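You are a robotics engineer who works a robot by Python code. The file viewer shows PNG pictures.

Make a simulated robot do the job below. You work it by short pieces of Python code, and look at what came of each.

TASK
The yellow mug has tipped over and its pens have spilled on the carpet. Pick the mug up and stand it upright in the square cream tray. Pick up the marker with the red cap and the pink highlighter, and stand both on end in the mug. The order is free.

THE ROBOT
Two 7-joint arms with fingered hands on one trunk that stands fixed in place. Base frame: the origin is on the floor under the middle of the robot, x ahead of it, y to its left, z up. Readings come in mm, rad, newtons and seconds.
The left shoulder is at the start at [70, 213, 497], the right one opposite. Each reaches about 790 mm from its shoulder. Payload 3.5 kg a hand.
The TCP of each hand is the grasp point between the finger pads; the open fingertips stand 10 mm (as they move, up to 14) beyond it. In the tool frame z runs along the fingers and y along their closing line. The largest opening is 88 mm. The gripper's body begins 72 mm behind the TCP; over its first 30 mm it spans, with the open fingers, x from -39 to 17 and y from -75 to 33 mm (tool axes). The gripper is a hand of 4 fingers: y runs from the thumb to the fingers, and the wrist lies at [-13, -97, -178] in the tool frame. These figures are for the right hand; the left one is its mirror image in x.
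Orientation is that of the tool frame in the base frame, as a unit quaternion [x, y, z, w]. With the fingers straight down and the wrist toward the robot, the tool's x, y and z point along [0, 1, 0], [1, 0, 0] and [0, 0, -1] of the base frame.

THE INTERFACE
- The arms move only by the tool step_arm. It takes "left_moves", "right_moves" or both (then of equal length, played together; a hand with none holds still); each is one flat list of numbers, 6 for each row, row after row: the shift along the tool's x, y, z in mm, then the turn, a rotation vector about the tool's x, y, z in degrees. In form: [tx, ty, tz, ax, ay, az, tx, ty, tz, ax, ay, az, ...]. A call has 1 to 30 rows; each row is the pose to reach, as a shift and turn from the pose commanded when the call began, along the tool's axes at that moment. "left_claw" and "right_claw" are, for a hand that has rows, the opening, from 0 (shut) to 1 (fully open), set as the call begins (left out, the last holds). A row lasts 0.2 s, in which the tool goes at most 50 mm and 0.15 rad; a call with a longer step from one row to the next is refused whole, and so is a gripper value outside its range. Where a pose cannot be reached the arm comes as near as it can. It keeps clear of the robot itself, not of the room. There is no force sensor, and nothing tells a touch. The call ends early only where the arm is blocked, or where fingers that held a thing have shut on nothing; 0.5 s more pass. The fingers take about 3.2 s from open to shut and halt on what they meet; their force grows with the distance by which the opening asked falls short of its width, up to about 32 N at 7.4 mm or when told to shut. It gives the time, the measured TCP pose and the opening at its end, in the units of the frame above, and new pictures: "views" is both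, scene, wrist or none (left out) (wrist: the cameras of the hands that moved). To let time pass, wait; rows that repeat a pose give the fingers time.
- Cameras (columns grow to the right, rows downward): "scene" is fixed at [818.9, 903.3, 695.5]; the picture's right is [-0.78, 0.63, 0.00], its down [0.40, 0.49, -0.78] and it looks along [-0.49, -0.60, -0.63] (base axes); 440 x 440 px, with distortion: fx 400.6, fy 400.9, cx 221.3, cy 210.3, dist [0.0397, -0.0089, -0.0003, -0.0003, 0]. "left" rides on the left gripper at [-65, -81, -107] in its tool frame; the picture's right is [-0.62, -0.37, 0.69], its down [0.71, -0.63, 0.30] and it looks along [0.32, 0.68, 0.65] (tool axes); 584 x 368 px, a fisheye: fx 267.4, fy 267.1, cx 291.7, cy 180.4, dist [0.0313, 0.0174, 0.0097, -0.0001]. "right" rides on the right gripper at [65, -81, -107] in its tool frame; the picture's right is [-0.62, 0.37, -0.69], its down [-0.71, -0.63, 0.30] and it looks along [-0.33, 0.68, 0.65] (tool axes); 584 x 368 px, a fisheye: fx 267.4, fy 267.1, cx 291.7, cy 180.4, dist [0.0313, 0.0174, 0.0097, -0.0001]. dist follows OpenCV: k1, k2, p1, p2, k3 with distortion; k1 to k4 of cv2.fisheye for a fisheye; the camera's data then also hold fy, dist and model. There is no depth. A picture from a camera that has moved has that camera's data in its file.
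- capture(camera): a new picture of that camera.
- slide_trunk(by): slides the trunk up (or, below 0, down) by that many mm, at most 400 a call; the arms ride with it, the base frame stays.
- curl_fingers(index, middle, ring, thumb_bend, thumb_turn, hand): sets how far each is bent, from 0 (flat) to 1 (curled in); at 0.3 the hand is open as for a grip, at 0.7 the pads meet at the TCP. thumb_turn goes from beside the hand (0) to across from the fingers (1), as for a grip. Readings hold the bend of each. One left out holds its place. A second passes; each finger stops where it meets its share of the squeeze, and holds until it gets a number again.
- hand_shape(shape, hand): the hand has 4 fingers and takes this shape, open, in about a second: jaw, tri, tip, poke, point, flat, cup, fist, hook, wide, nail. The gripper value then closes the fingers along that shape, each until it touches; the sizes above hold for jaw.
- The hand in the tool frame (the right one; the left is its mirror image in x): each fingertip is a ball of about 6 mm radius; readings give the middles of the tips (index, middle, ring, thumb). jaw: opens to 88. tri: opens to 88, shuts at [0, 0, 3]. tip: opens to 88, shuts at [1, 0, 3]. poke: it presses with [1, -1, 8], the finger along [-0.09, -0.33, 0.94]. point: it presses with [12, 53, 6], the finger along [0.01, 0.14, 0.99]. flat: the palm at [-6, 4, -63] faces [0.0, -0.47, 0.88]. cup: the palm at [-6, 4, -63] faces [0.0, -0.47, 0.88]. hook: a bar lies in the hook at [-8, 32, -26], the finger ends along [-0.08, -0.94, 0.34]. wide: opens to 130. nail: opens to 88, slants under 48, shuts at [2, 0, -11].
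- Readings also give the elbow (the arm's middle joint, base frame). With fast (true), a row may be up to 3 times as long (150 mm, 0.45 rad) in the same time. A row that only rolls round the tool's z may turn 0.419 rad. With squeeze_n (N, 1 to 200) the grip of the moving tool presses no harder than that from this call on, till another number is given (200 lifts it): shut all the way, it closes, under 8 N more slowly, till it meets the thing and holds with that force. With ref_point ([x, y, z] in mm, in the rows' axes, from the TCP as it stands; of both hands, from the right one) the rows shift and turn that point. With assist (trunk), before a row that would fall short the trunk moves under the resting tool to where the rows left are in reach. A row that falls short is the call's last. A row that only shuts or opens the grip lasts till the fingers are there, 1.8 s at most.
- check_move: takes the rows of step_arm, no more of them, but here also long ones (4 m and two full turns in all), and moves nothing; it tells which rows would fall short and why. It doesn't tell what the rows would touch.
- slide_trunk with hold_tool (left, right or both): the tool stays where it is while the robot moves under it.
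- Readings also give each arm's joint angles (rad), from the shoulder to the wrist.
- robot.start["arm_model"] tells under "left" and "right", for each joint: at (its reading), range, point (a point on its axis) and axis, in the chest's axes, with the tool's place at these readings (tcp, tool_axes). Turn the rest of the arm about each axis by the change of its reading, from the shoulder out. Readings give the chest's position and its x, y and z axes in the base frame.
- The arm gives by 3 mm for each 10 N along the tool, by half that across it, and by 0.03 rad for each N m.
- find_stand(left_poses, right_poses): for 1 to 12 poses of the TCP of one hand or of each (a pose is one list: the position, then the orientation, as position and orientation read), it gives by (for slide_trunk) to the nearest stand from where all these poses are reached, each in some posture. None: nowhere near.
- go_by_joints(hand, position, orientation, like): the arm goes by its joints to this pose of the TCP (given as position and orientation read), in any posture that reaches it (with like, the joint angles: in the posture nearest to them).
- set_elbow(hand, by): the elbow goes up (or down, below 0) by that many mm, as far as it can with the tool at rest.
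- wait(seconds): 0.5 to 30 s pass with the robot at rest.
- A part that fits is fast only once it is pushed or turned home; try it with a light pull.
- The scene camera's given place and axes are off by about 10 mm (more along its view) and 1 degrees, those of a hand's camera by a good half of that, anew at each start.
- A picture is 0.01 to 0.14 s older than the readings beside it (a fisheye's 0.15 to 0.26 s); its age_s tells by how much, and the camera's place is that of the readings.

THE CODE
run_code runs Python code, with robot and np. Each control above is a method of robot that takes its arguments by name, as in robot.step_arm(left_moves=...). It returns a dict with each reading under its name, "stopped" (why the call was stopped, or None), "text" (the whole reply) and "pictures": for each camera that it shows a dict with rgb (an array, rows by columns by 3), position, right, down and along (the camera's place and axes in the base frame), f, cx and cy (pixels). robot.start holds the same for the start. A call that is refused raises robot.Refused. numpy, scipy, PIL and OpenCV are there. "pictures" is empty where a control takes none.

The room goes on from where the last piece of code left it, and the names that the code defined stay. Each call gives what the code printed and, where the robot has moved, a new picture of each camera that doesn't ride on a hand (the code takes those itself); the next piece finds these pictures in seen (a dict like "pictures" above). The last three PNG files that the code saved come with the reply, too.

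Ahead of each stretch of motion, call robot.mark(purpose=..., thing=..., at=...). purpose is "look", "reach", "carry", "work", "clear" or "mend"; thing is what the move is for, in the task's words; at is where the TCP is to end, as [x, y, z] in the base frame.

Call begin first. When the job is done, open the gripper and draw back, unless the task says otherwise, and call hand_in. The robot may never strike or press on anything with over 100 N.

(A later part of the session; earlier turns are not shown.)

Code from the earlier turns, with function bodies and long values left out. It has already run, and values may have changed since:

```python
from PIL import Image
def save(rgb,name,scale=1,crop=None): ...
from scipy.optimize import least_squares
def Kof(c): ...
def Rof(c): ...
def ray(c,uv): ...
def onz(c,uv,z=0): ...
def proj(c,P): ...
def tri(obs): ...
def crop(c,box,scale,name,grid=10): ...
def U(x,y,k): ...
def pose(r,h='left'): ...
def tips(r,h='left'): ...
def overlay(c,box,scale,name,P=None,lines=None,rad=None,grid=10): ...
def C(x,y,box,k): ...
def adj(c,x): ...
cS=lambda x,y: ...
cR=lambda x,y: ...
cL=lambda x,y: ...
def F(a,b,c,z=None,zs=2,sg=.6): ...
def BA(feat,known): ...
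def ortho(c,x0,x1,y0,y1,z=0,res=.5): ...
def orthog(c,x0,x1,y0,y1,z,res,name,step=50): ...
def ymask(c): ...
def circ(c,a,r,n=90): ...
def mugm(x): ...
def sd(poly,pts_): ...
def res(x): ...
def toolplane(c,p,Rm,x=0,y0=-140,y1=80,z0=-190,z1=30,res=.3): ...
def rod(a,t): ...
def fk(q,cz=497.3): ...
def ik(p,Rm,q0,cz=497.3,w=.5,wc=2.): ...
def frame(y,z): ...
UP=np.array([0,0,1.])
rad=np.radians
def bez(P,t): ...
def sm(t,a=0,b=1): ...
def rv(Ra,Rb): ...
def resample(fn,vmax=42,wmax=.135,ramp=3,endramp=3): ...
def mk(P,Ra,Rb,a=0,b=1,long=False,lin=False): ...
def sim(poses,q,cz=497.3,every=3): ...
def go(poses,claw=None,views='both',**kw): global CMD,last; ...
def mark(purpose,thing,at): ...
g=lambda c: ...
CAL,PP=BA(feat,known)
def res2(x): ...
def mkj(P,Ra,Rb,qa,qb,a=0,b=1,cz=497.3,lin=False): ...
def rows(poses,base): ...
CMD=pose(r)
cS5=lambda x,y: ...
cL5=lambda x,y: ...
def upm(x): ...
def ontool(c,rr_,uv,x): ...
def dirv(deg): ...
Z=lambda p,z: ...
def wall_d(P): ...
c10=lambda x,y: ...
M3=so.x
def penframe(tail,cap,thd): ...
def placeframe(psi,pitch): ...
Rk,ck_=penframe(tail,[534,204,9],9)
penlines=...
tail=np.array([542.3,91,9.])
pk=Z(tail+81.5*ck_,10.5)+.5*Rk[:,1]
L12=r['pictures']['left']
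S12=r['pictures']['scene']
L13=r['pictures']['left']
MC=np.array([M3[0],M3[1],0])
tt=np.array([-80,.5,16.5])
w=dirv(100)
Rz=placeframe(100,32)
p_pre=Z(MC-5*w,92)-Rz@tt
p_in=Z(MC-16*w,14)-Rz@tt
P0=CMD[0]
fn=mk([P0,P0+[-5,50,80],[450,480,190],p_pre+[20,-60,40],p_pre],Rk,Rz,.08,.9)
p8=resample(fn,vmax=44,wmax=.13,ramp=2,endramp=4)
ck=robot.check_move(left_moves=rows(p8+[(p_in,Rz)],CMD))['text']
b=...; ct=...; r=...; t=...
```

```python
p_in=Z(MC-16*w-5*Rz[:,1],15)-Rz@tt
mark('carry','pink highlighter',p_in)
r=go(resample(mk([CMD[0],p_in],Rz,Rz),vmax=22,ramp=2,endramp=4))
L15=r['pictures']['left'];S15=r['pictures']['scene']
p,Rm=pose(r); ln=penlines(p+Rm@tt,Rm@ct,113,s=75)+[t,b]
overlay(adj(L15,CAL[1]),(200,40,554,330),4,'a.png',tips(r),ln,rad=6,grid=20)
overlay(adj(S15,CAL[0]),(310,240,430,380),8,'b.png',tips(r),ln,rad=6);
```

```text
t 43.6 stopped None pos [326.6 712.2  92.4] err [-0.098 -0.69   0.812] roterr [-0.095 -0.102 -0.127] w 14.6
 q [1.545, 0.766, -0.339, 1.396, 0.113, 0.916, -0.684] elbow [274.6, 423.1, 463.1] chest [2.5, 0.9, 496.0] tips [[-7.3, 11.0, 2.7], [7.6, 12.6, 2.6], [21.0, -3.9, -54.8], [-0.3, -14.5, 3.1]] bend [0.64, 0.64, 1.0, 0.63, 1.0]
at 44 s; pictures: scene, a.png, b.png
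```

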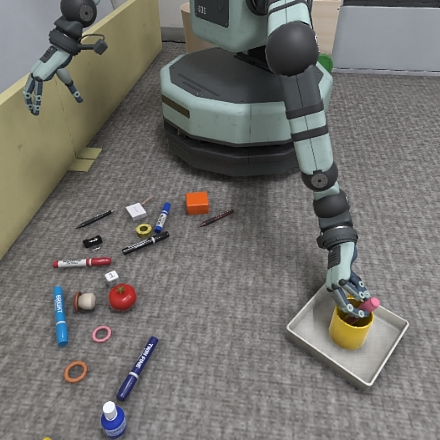

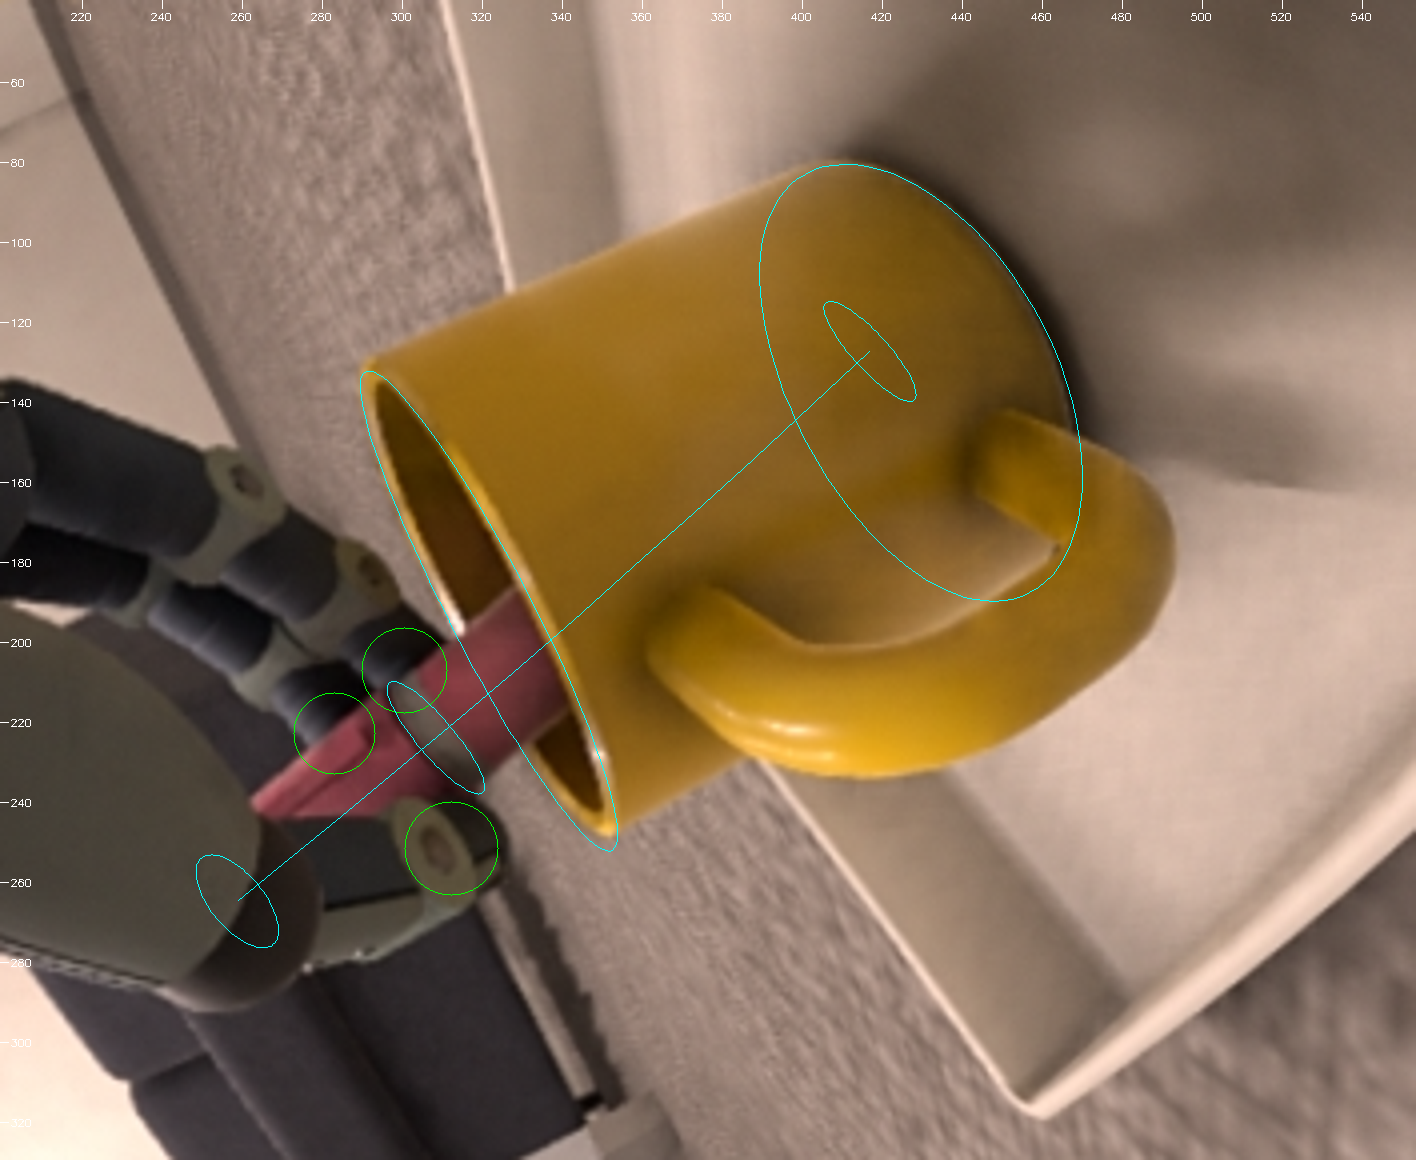

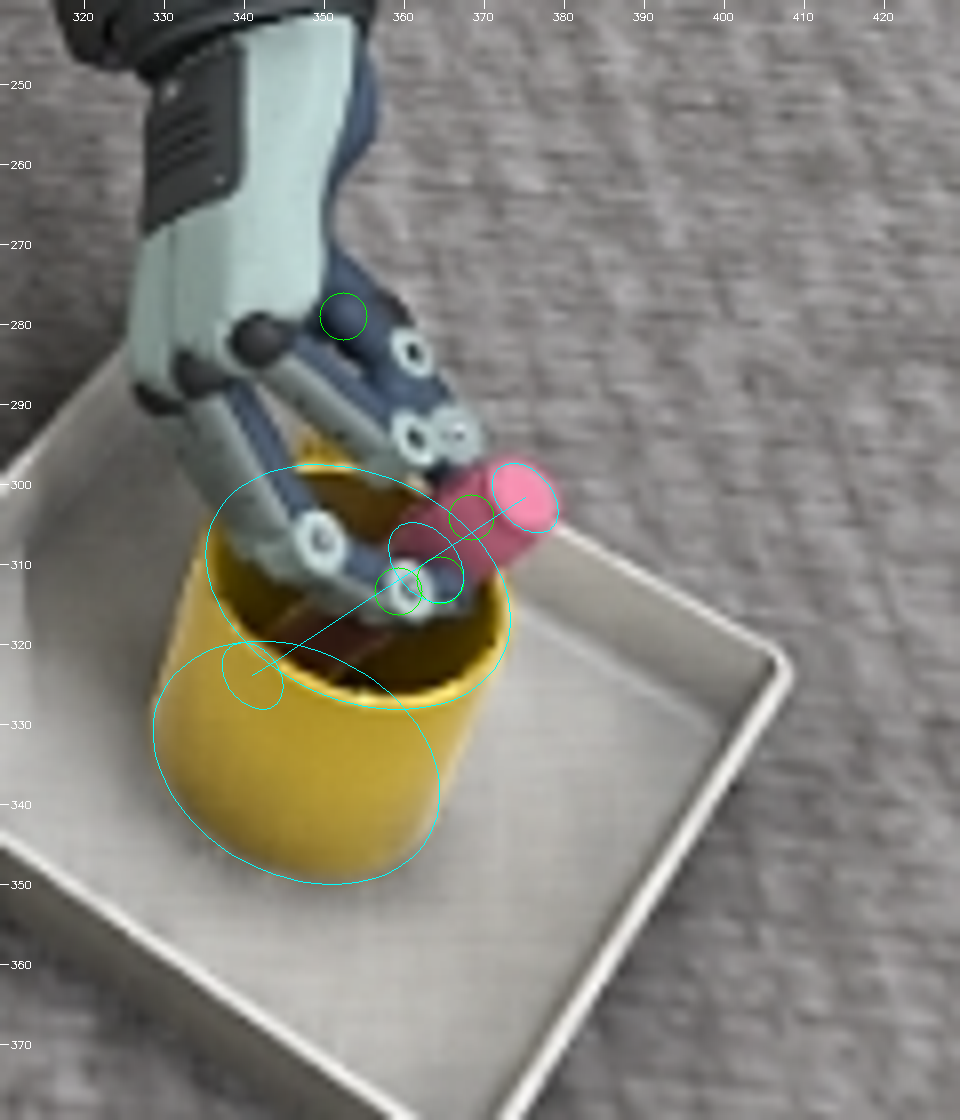

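```python
tailr=np.array([713,168.5,9.]);Rr,cr=penframe(tailr,[606.8,239.8,9],12); pr=Z(tailr+97*cr,10.3); prer=pr+[0,0,36]
back=p_in-32*w+[0,0,32]
p9=[(p_in,Rz)]*4+resample(mk([p_in,back],Rz,Rz),vmax=26,ramp=3,endramp=1)
p10=resample(mk([back,back-50*w+[0,0,45],[500,420,150],prer+[-30,60,80],prer+[0,0,40],prer],Rz,Rr,0,.85),vmax=46,wmax=.14,ramp=2,endramp=4); print(len(p9),len(p10))
ck=robot.check_move(left_moves=rows(p9[3:]+p10+[(pr,Rr)],CMD))['text'];print(ck)
if 'every row is in reach' in ck:
    mark('clear','pink highlighter',back)
    r=go(p9,claw=34/88)
    L16=r['pictures']['left'];S16=r['pictures']['scene']
    overlay(adj(L16,CAL[1]),(230,0,584,290),4,'a.png',tips(r),[t,b],rad=6,grid=20)
    overlay(adj(S16,CAL[0]),(310,240,430,380),8,'b.png',tips(r),[t,b],rad=6)
```

```text
7 15
every row is in reach
left fingertips at the last pose, as now bent (base frame): [[647.0, 227.0, 10.0], [635.0, 236.0, 7.0], [604.0, 236.0, 61.0], [626.0, 210.0, 8.0]]
t 46.7 stopped None pos [331.8 680.7 123.9] err [-0.455 -0.676  0.312] roterr [-0.391 -0.056 -0.09 ] w 33.6
 q [1.73, 0.716, -0.398, 1.607, 0.182, 0.983, -0.682] elbow [287.7, 416.0, 503.8] chest [2.5, 0.8, 496.0] tips [[-6.4, 23.5, 3.1], [6.7, 23.5, 3.4], [20.9, -6.2, -46.8], [-0.8, -24.8, 3.4]] bend [0.54, 0.55, 0.95, 0.55, 1.0]
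at 47 s; pictures: scene, a.png, b.png
```

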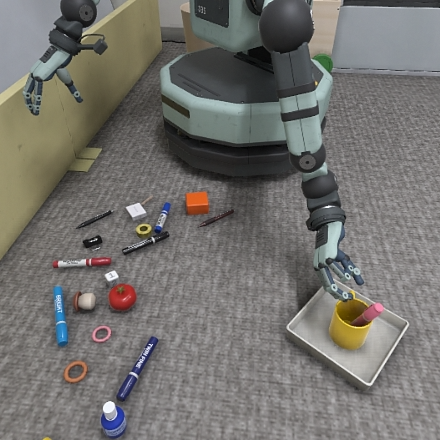

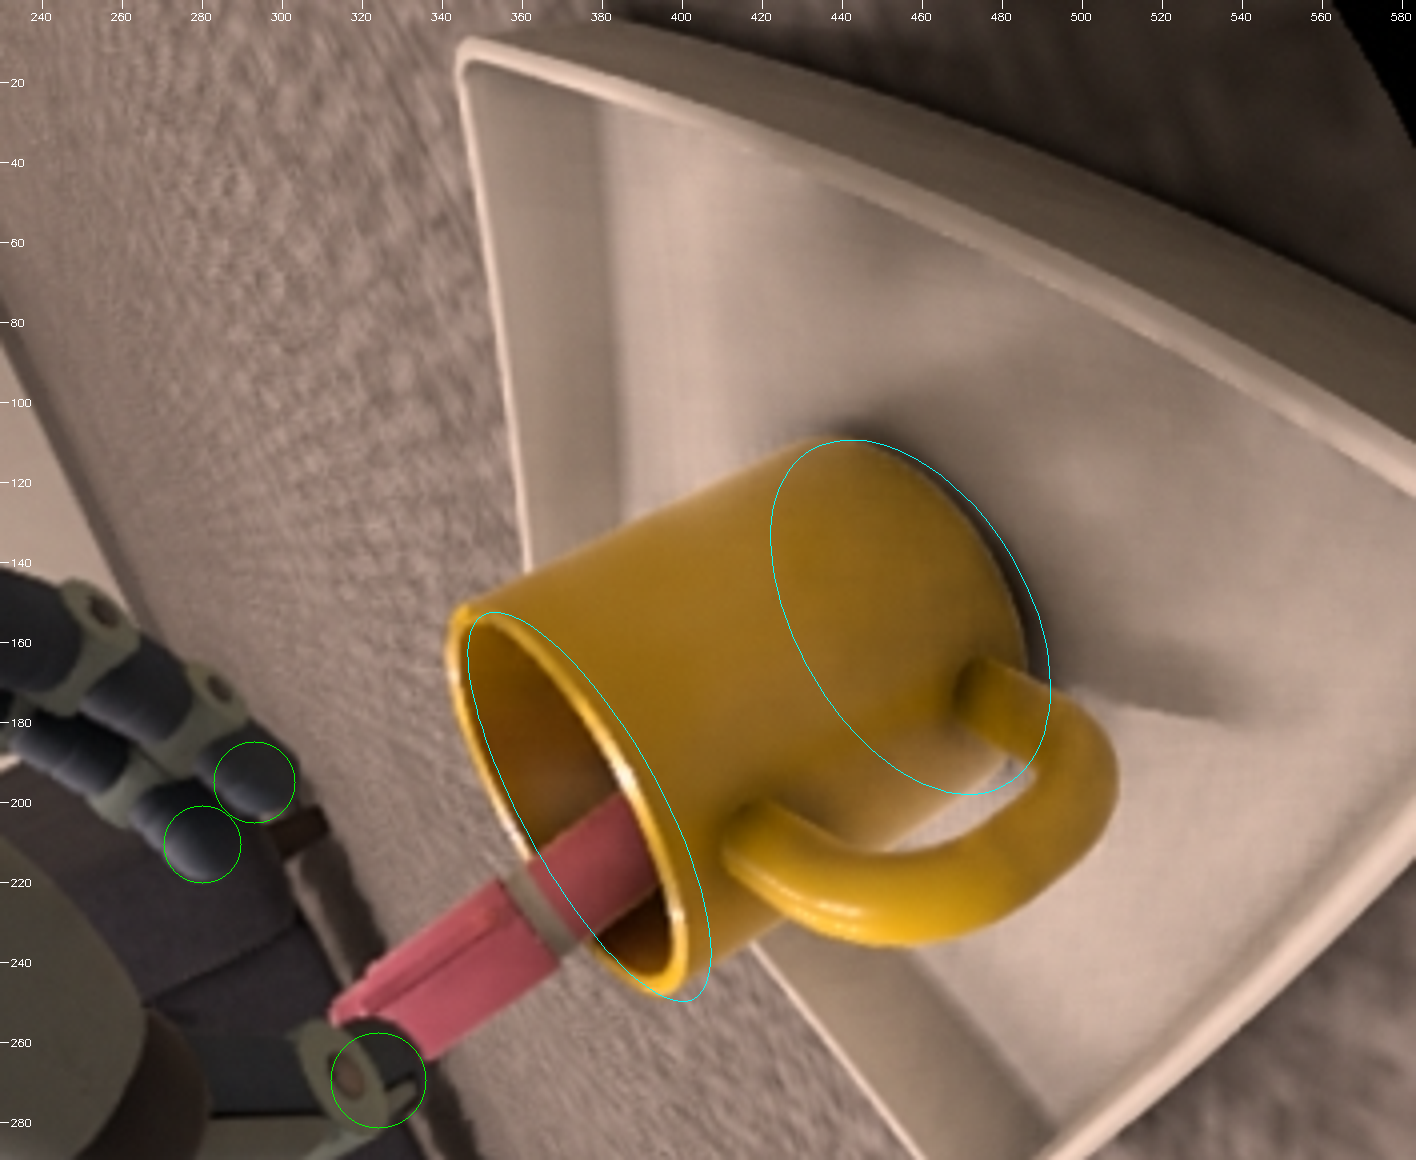

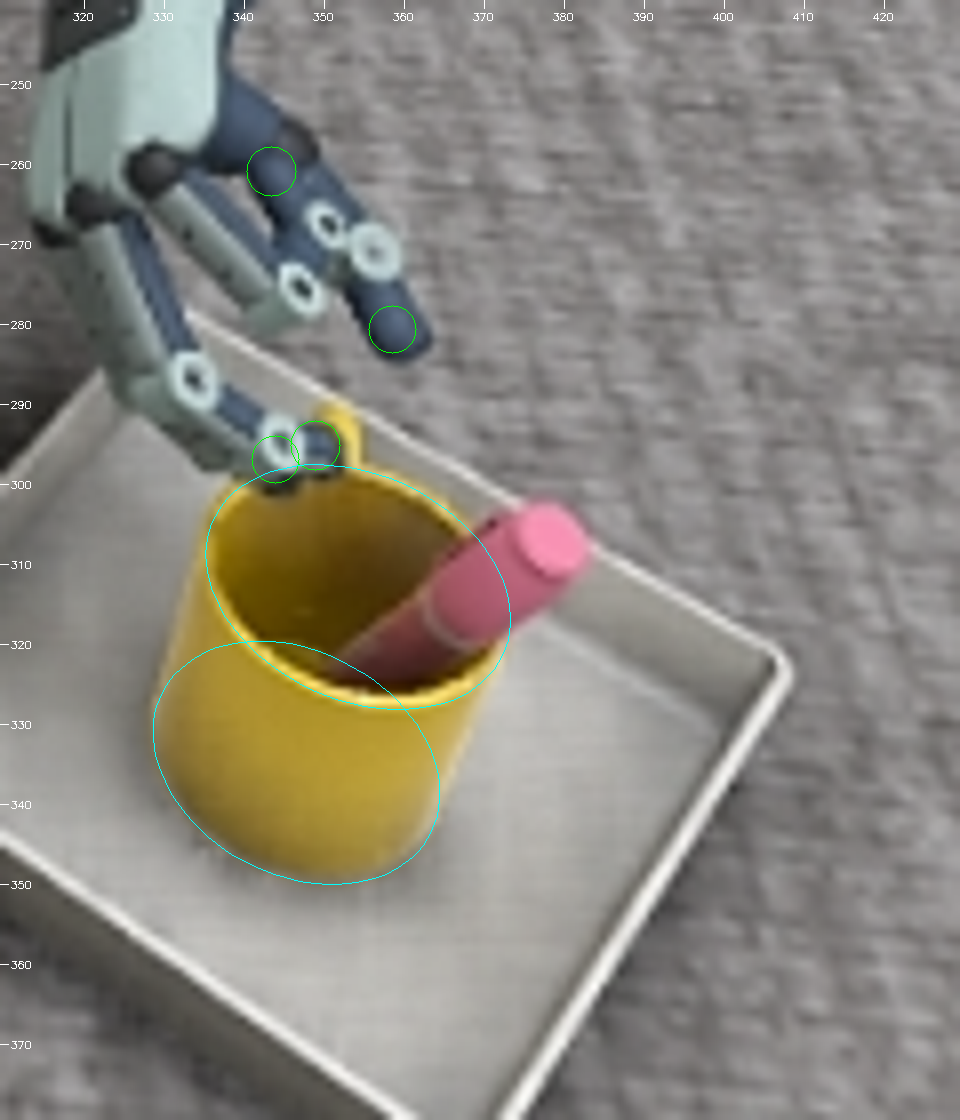

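```python
L16b=robot.capture(camera='left')['pictures']['left']
mark('reach','marker with the red cap',pr)
r=go(p10)
L17=r['pictures']['left'];S17=r['pictures']['scene'];R17=robot.capture(camera='right')['pictures']['right']
lr=penlines(tailr,cr,128,8.3,9.5,86)
overlay(adj(L17,CAL[1]),(200,100,500,368),4,'a.png',tips(r),lr,rad=6,grid=20)
overlay(adj(S17,CAL[0]),(40,200,140,300),9,'b.png',tips(r),lr,rad=6)
overlay(adj(R17,CAL[2]),(30,70,150,190),8,'c.png',tips(r),lr,rad=6);
```

```text
t 50.3 stopped None pos [631.7 222.5  47.8] err [-0.767 -0.068  1.5  ] roterr [-0.047  0.009 -0.156] w 33.6
 q [1.368, 0.152, 0.864, 0.82, 0.859, 0.368, 0.335] elbow [353.1, 237.9, 417.4] chest [1.3, 0.2, 497.4] tips [[-6.4, 23.5, 3.1], [6.7, 23.5, 3.4], [20.9, -6.2, -46.8], [-0.8, -24.8, 3.4]] bend [0.54, 0.55, 0.95, 0.55, 1.0]
at 50 s; pictures: scene, a.png, b.png, c.png
```

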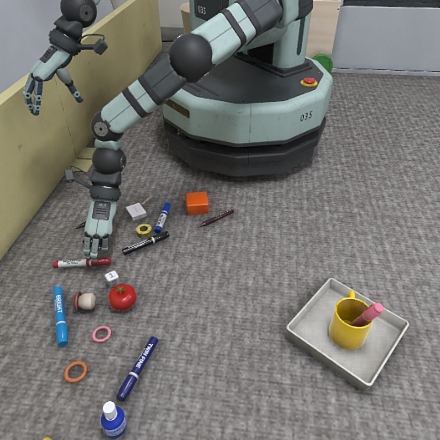

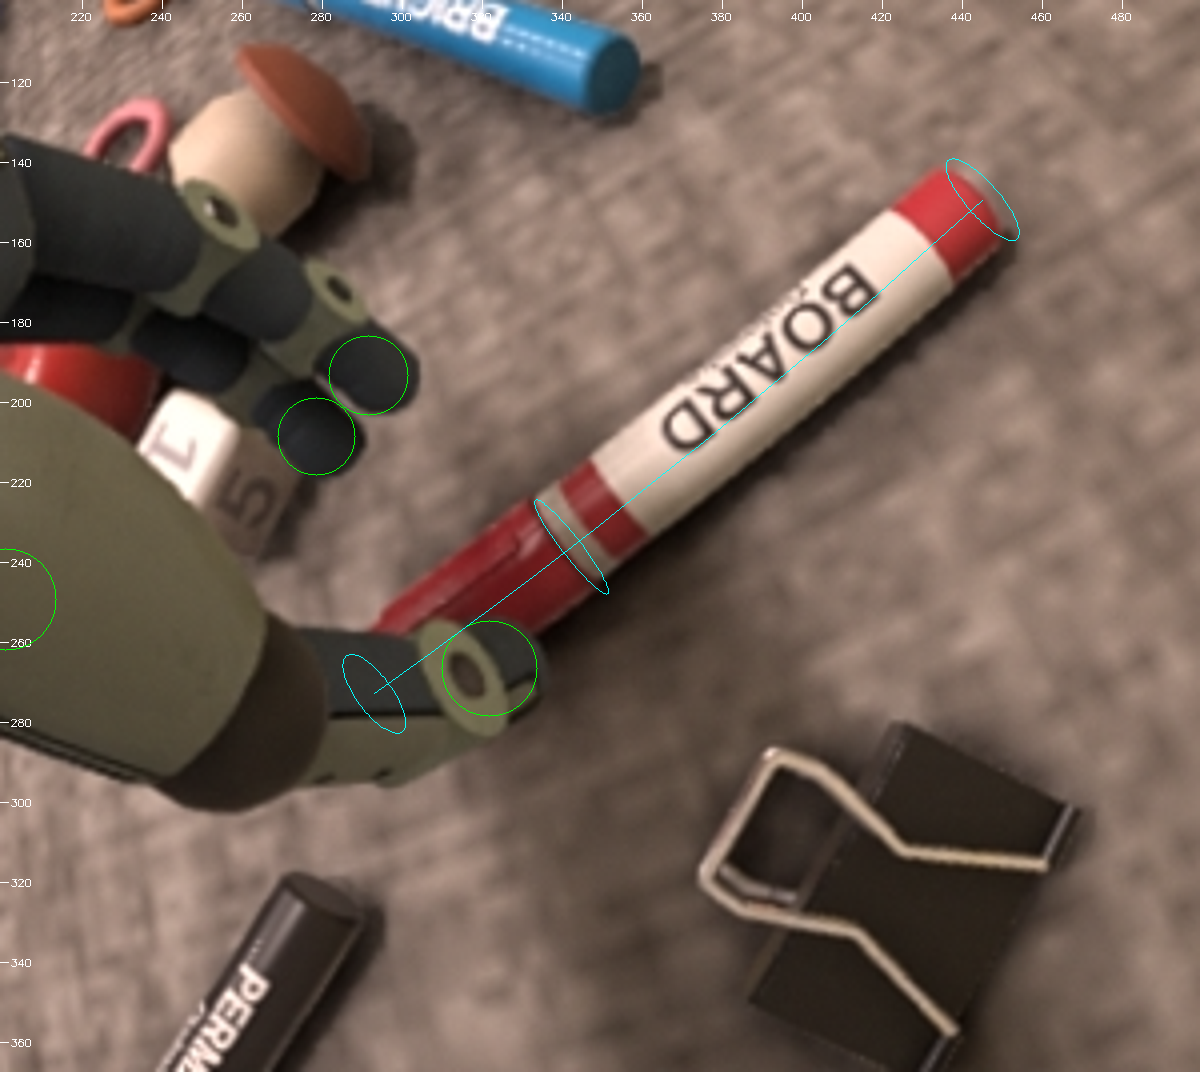

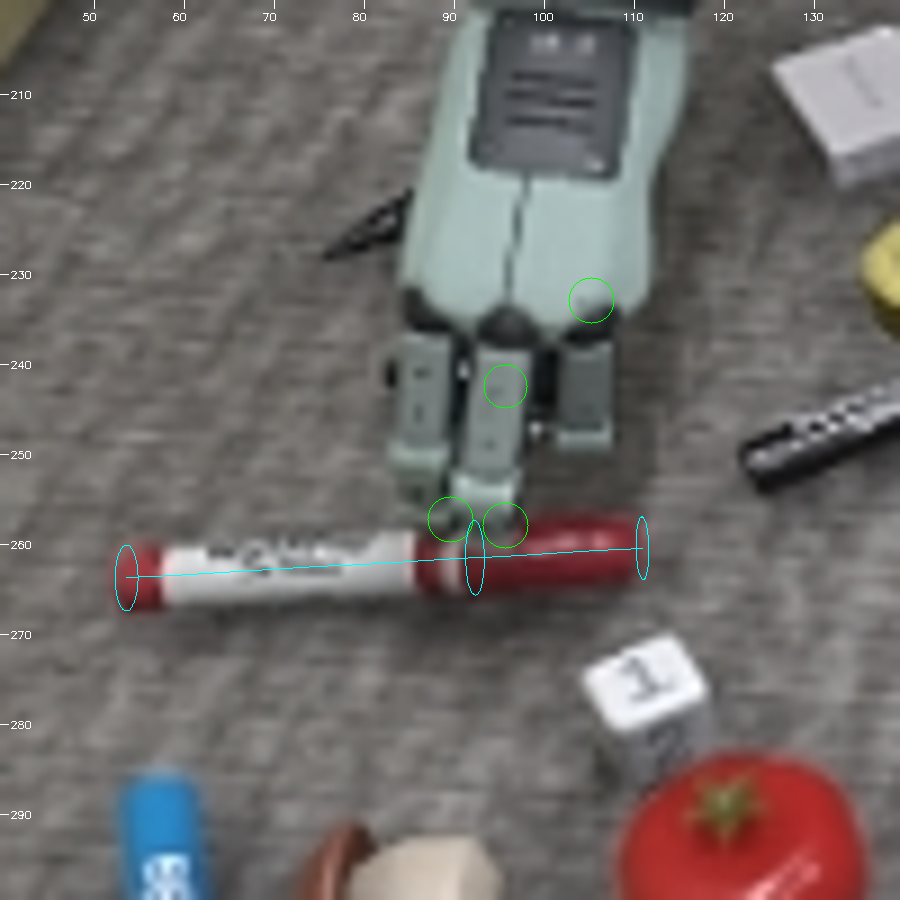

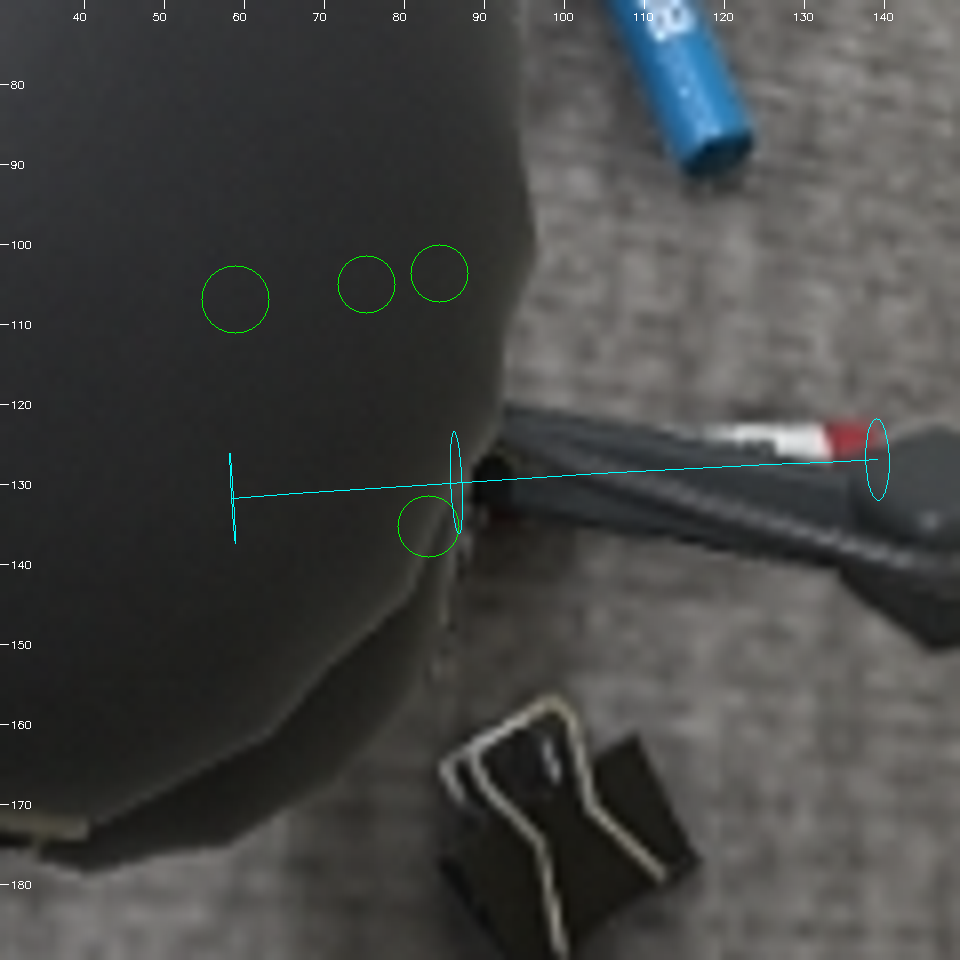

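```python
pr=Z(tailr+96*cr,10)+.5*Rr[:,1]
mark('reach','marker with the red cap',pr)
r=go(resample(mk([CMD[0],pr],Rr,Rr),vmax=18,ramp=1,endramp=3),views=None)
if not r['stopped'] and r['left_position'][2]<13:
    r=go([CMD],claw=0,squeeze_n=6)
    L18=r['pictures']['left'];S18=r['pictures']['scene']; r18=r
    overlay(adj(L18,CAL[1]),(200,60,500,320),4,'a.png',tips(r),lr,rad=6,grid=20)
    overlay(adj(L16b,CAL[1]),(290,130,440,280),7,'b.png',None,[t,b],grid=20)
    overlay(adj(S18,CAL[0]),(320,280,400,360),12,'c.png',None,[t,b]);
```

```text
t 51.5 stopped None pos [635.1 222.   11.9] err [ 1.525 -0.426  1.9  ] roterr [ 0.062 -0.024 -0.144] w 33.6
 q [1.23, 0.058, 0.831, 0.553, 0.775, 0.29, 0.262] elbow [344.7, 209.5, 379.2] chest [1.2, 0.1, 497.5] tips [[-6.4, 23.5, 3.1], [6.7, 23.5, 3.4], [20.9, -6.2, -46.8], [-0.8, -24.8, 3.4]] bend [0.54, 0.55, 0.95, 0.55, 1.0]
t 53.2 stopped None pos [635.4 219.9  11. ] err [ 1.825 -2.526  1.   ] roterr [ 0.041 -0.137 -0.25 ] w 12.9
 q [1.23, 0.056, 0.831, 0.555, 0.775, 0.291, 0.262] elbow [344.7, 209.5, 379.2] chest [1.1, 0.1, 497.4] tips [[-6.5, 12.5, 3.9], [6.4, 14.2, 2.8], [20.8, -5.5, -49.0], [-0.2, -12.1, 3.2]] bend [0.63, 0.63, 0.97, 0.65, 1.0]
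at 53 s; pictures: scene, a.png, b.png, c.png
```

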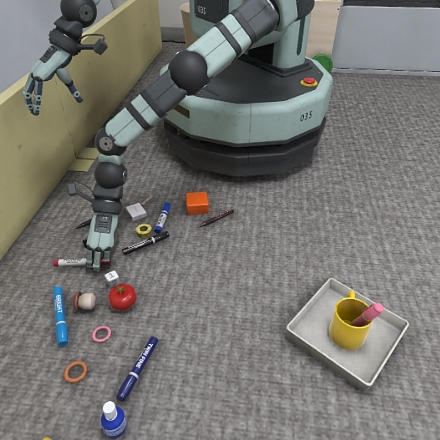

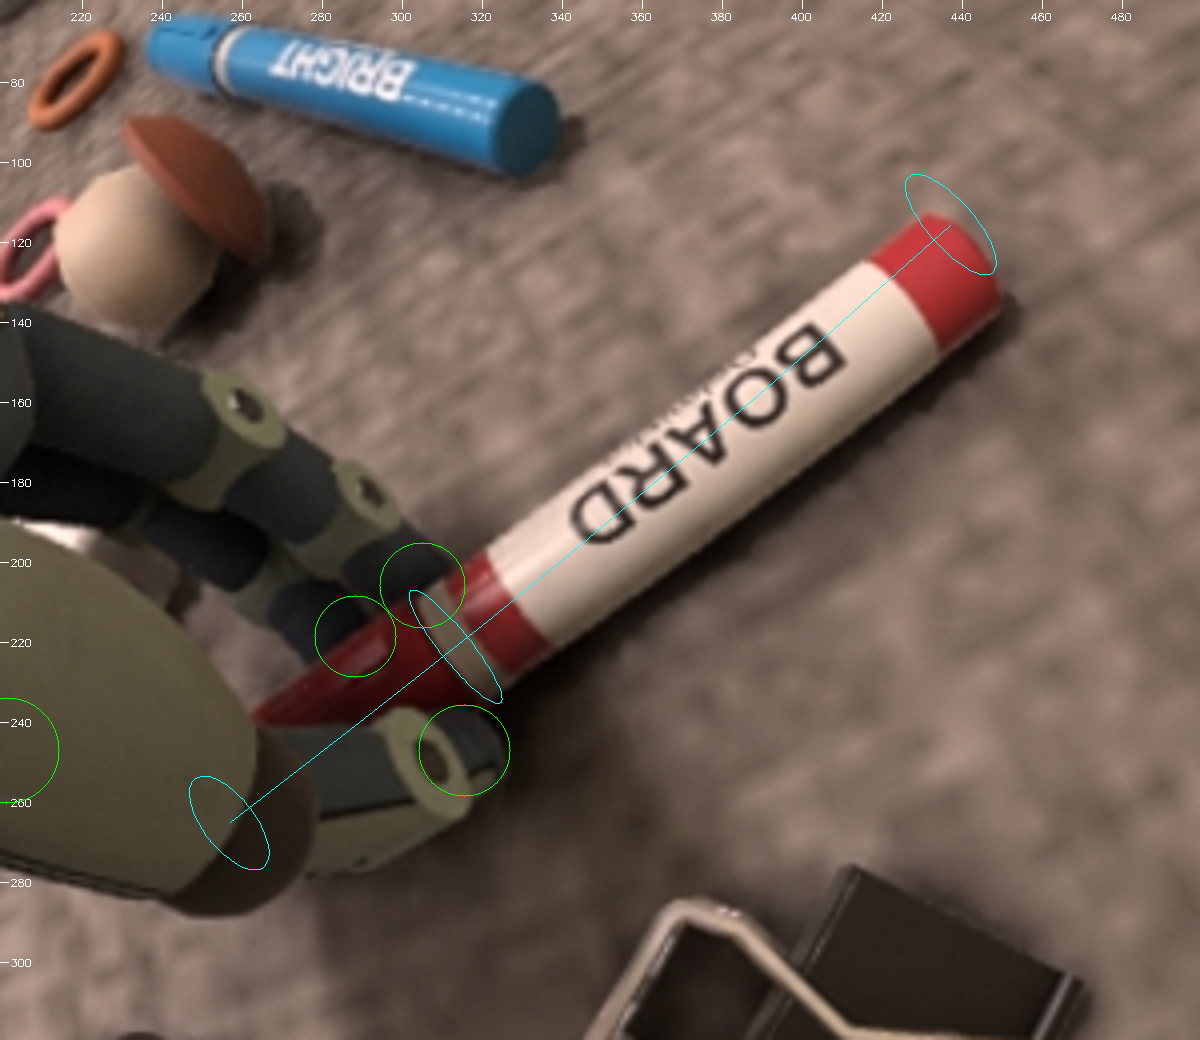

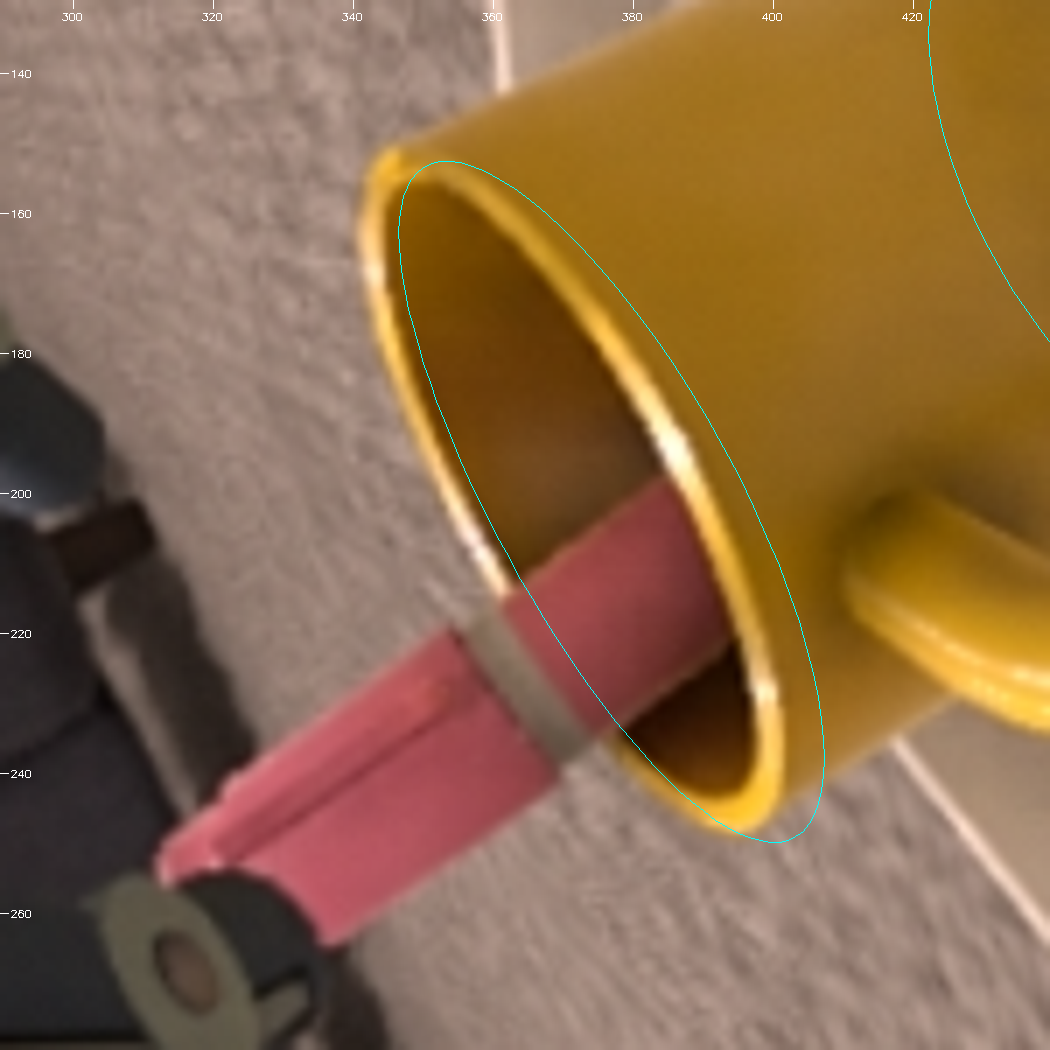

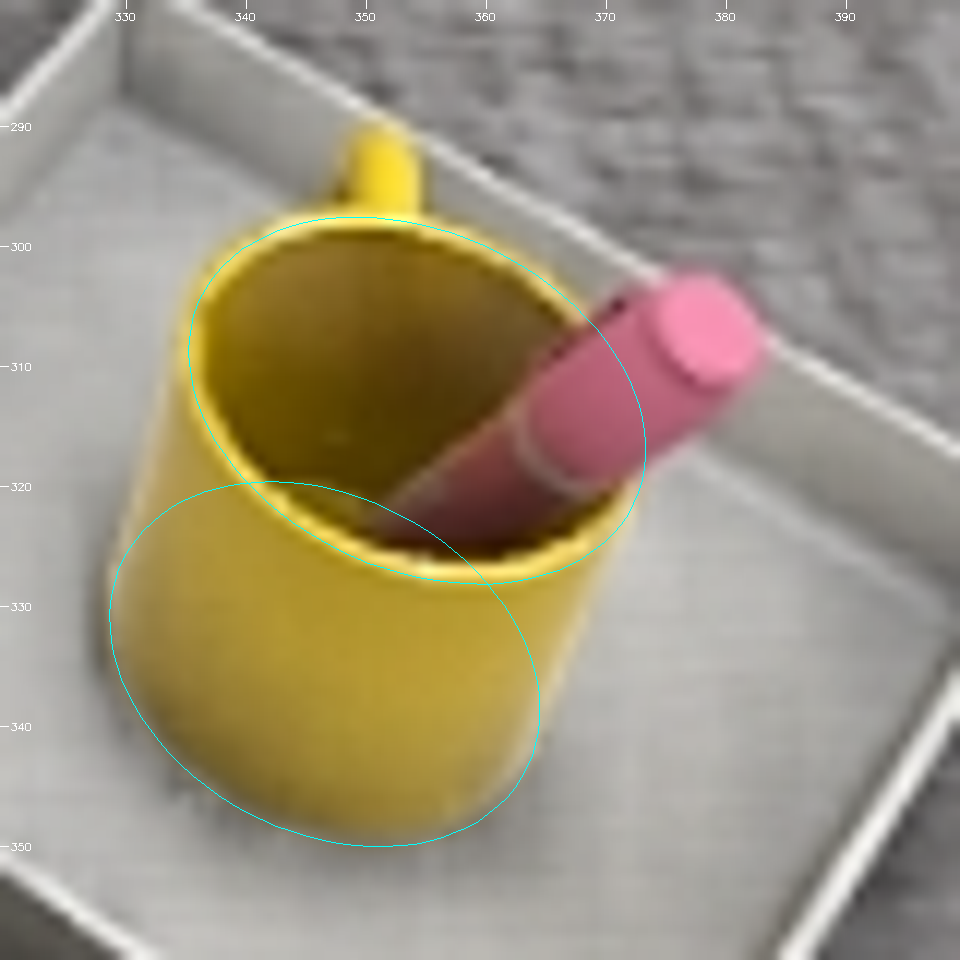

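```python
mark('carry','marker with the red cap',[M3[0]+20,M3[1],105])
r=go(resample(mk([pr,pr+[0,0,30],pr+[-12,6,55]],Rr,Rr),vmax=18,ramp=3,endramp=1))
L19=r['pictures']['left'];S19=r['pictures']['scene']; r19=r
Image.fromarray(np.hstack([crop(L18,(240,80,460,290),4,None,20),crop(L19,(240,80,460,290),4,None,20)])).save('a.png')
crop(S19,(40,190,140,290),9,'c.png')
cl16=lambda x,y:C(x,y,(290,130),7); cs18=lambda x,y:C(x,y,(320,280),12)
La,Sa=adj(L16b,CAL[1]),adj(S18,CAL[0])
rimLo=[cl16(*p) for p in [(357,240),(368,170),(385,370),(440,500),(495,595),(620,755),(680,812),(735,832),(770,815)]]
rimLi=[cl16(*p) for p in [(410,180),(480,215),(580,330),(660,450),(740,650),(757,750),(730,797),(386,240)]]
rimSo=[cs18(*p) for p in [(182,340),(225,250),(350,209),(480,235),(570,298),(625,520),(560,570),(480,583),(350,556),(240,480)]]
def shift(c,d): e=dict(c); e['position']=c['position']+d; return e
def rayline(c,uv,P,a):
    o,d=ray(c,uv); n=np.cross(d,a); return abs((P-o)@n)/np.linalg.norm(n)
def rr(x):
    cx,cy,zr,ro,ri=x[:5]; Lc=shift(La,x[5:8]); P=x[8:11]; a=np.r_[x[11:13],1];a/=np.linalg.norm(a)
    to,ti=circ(np.array([cx,cy,zr]),UP,ro),circ(np.array([cx,cy,zr]),UP,ri)
    o=list(np.array(sd(proj(Lc,to),rimLo)+sd(proj(Lc,ti),rimLi))*.6)+list(np.array(sd(proj(Sa,to),rimSo))*2)+list(x[5:8]/4)
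    o+=[rayline(Lc,cl16(*p),P,a)-8.1 for p in [(510,597),(665,482),(605,733),(730,643)]]+[rayline(Lc,cl16(*p),P,a)-9.2 for p in [(450,628),(556,772)]]+[rayline(Lc,cl16(*p),P,a)-8.4 for p in [(225,782),(335,947)]]
    o+=[(rayline(Sa,cs18(*p),P,a)-8.1)*.7 for p in [(365,515),(505,408),(525,553),(580,505)]]
    o+=list((proj(Sa,P+113*a)[0]-cs18(710,327))*2)+list((proj(Lc,P+75.5*a)[0]-cl16(503,700))*.3)
    return o
so=least_squares(rr,[334,702,74,34,31,0,0,0,333,685,11,-.1,.5]); X=so.x; print(X,np.std(so.fun))
MC=np.array([X[0],X[1],0]); PK=X[8:11]; AK=np.r_[X[11:13],1];AK/=np.linalg.norm(AK)
print('tail rel',PK-MC,'at rim',PK+AK*(X[2]-PK[2])/AK[2]-MC,'top',PK+113*AK-MC,'tilt',np.degrees(np.arccos(AK[2])),'heading',np.degrees(np.arctan2(AK[1],AK[0])))
ln=penlines(PK,AK,113,s=75)+[circ(MC+[0,0,X[2]],UP,X[3]),circ(MC+[0,0,X[2]],UP,X[4])]
Image.fromarray(np.hstack([overlay(shift(La,X[5:8]),(290,130,450,290),5,None,None,ln,grid=20),overlay(Sa,(320,280,400,360),10,None,None,ln)])).save('b.png')
```

```text
t 54.6 stopped None pos [621.5 228.2  66.1] err [-0.075 -0.226  1.1  ] roterr [-0.091 -0.097 -0.043] w 12.9
 q [1.445, 0.223, 0.866, 1.0, 0.902, 0.421, 0.398] elbow [358.0, 256.9, 439.8] chest [1.3, 0.3, 497.4] tips [[-6.5, 12.5, 3.9], [6.4, 14.2, 2.8], [22.4, -4.6, -55.0], [-0.2, -12.1, 3.2]] bend [0.63, 0.63, 1.0, 0.65, 1.0]
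[336.261 701.791  75.729  33.151  30.89    0.159   1.729  -0.292 331.383 700.955  13.068  -0.031   0.327] 0.9185051909915795
tail rel [-4.877 -0.836 13.068] at rim [-6.848 19.633 75.729] top [ -8.255  34.236 120.435] tilt 18.16842909394109 heading 95.50132905951234
at 55 s; pictures: scene, a.png, c.png, b.png
```

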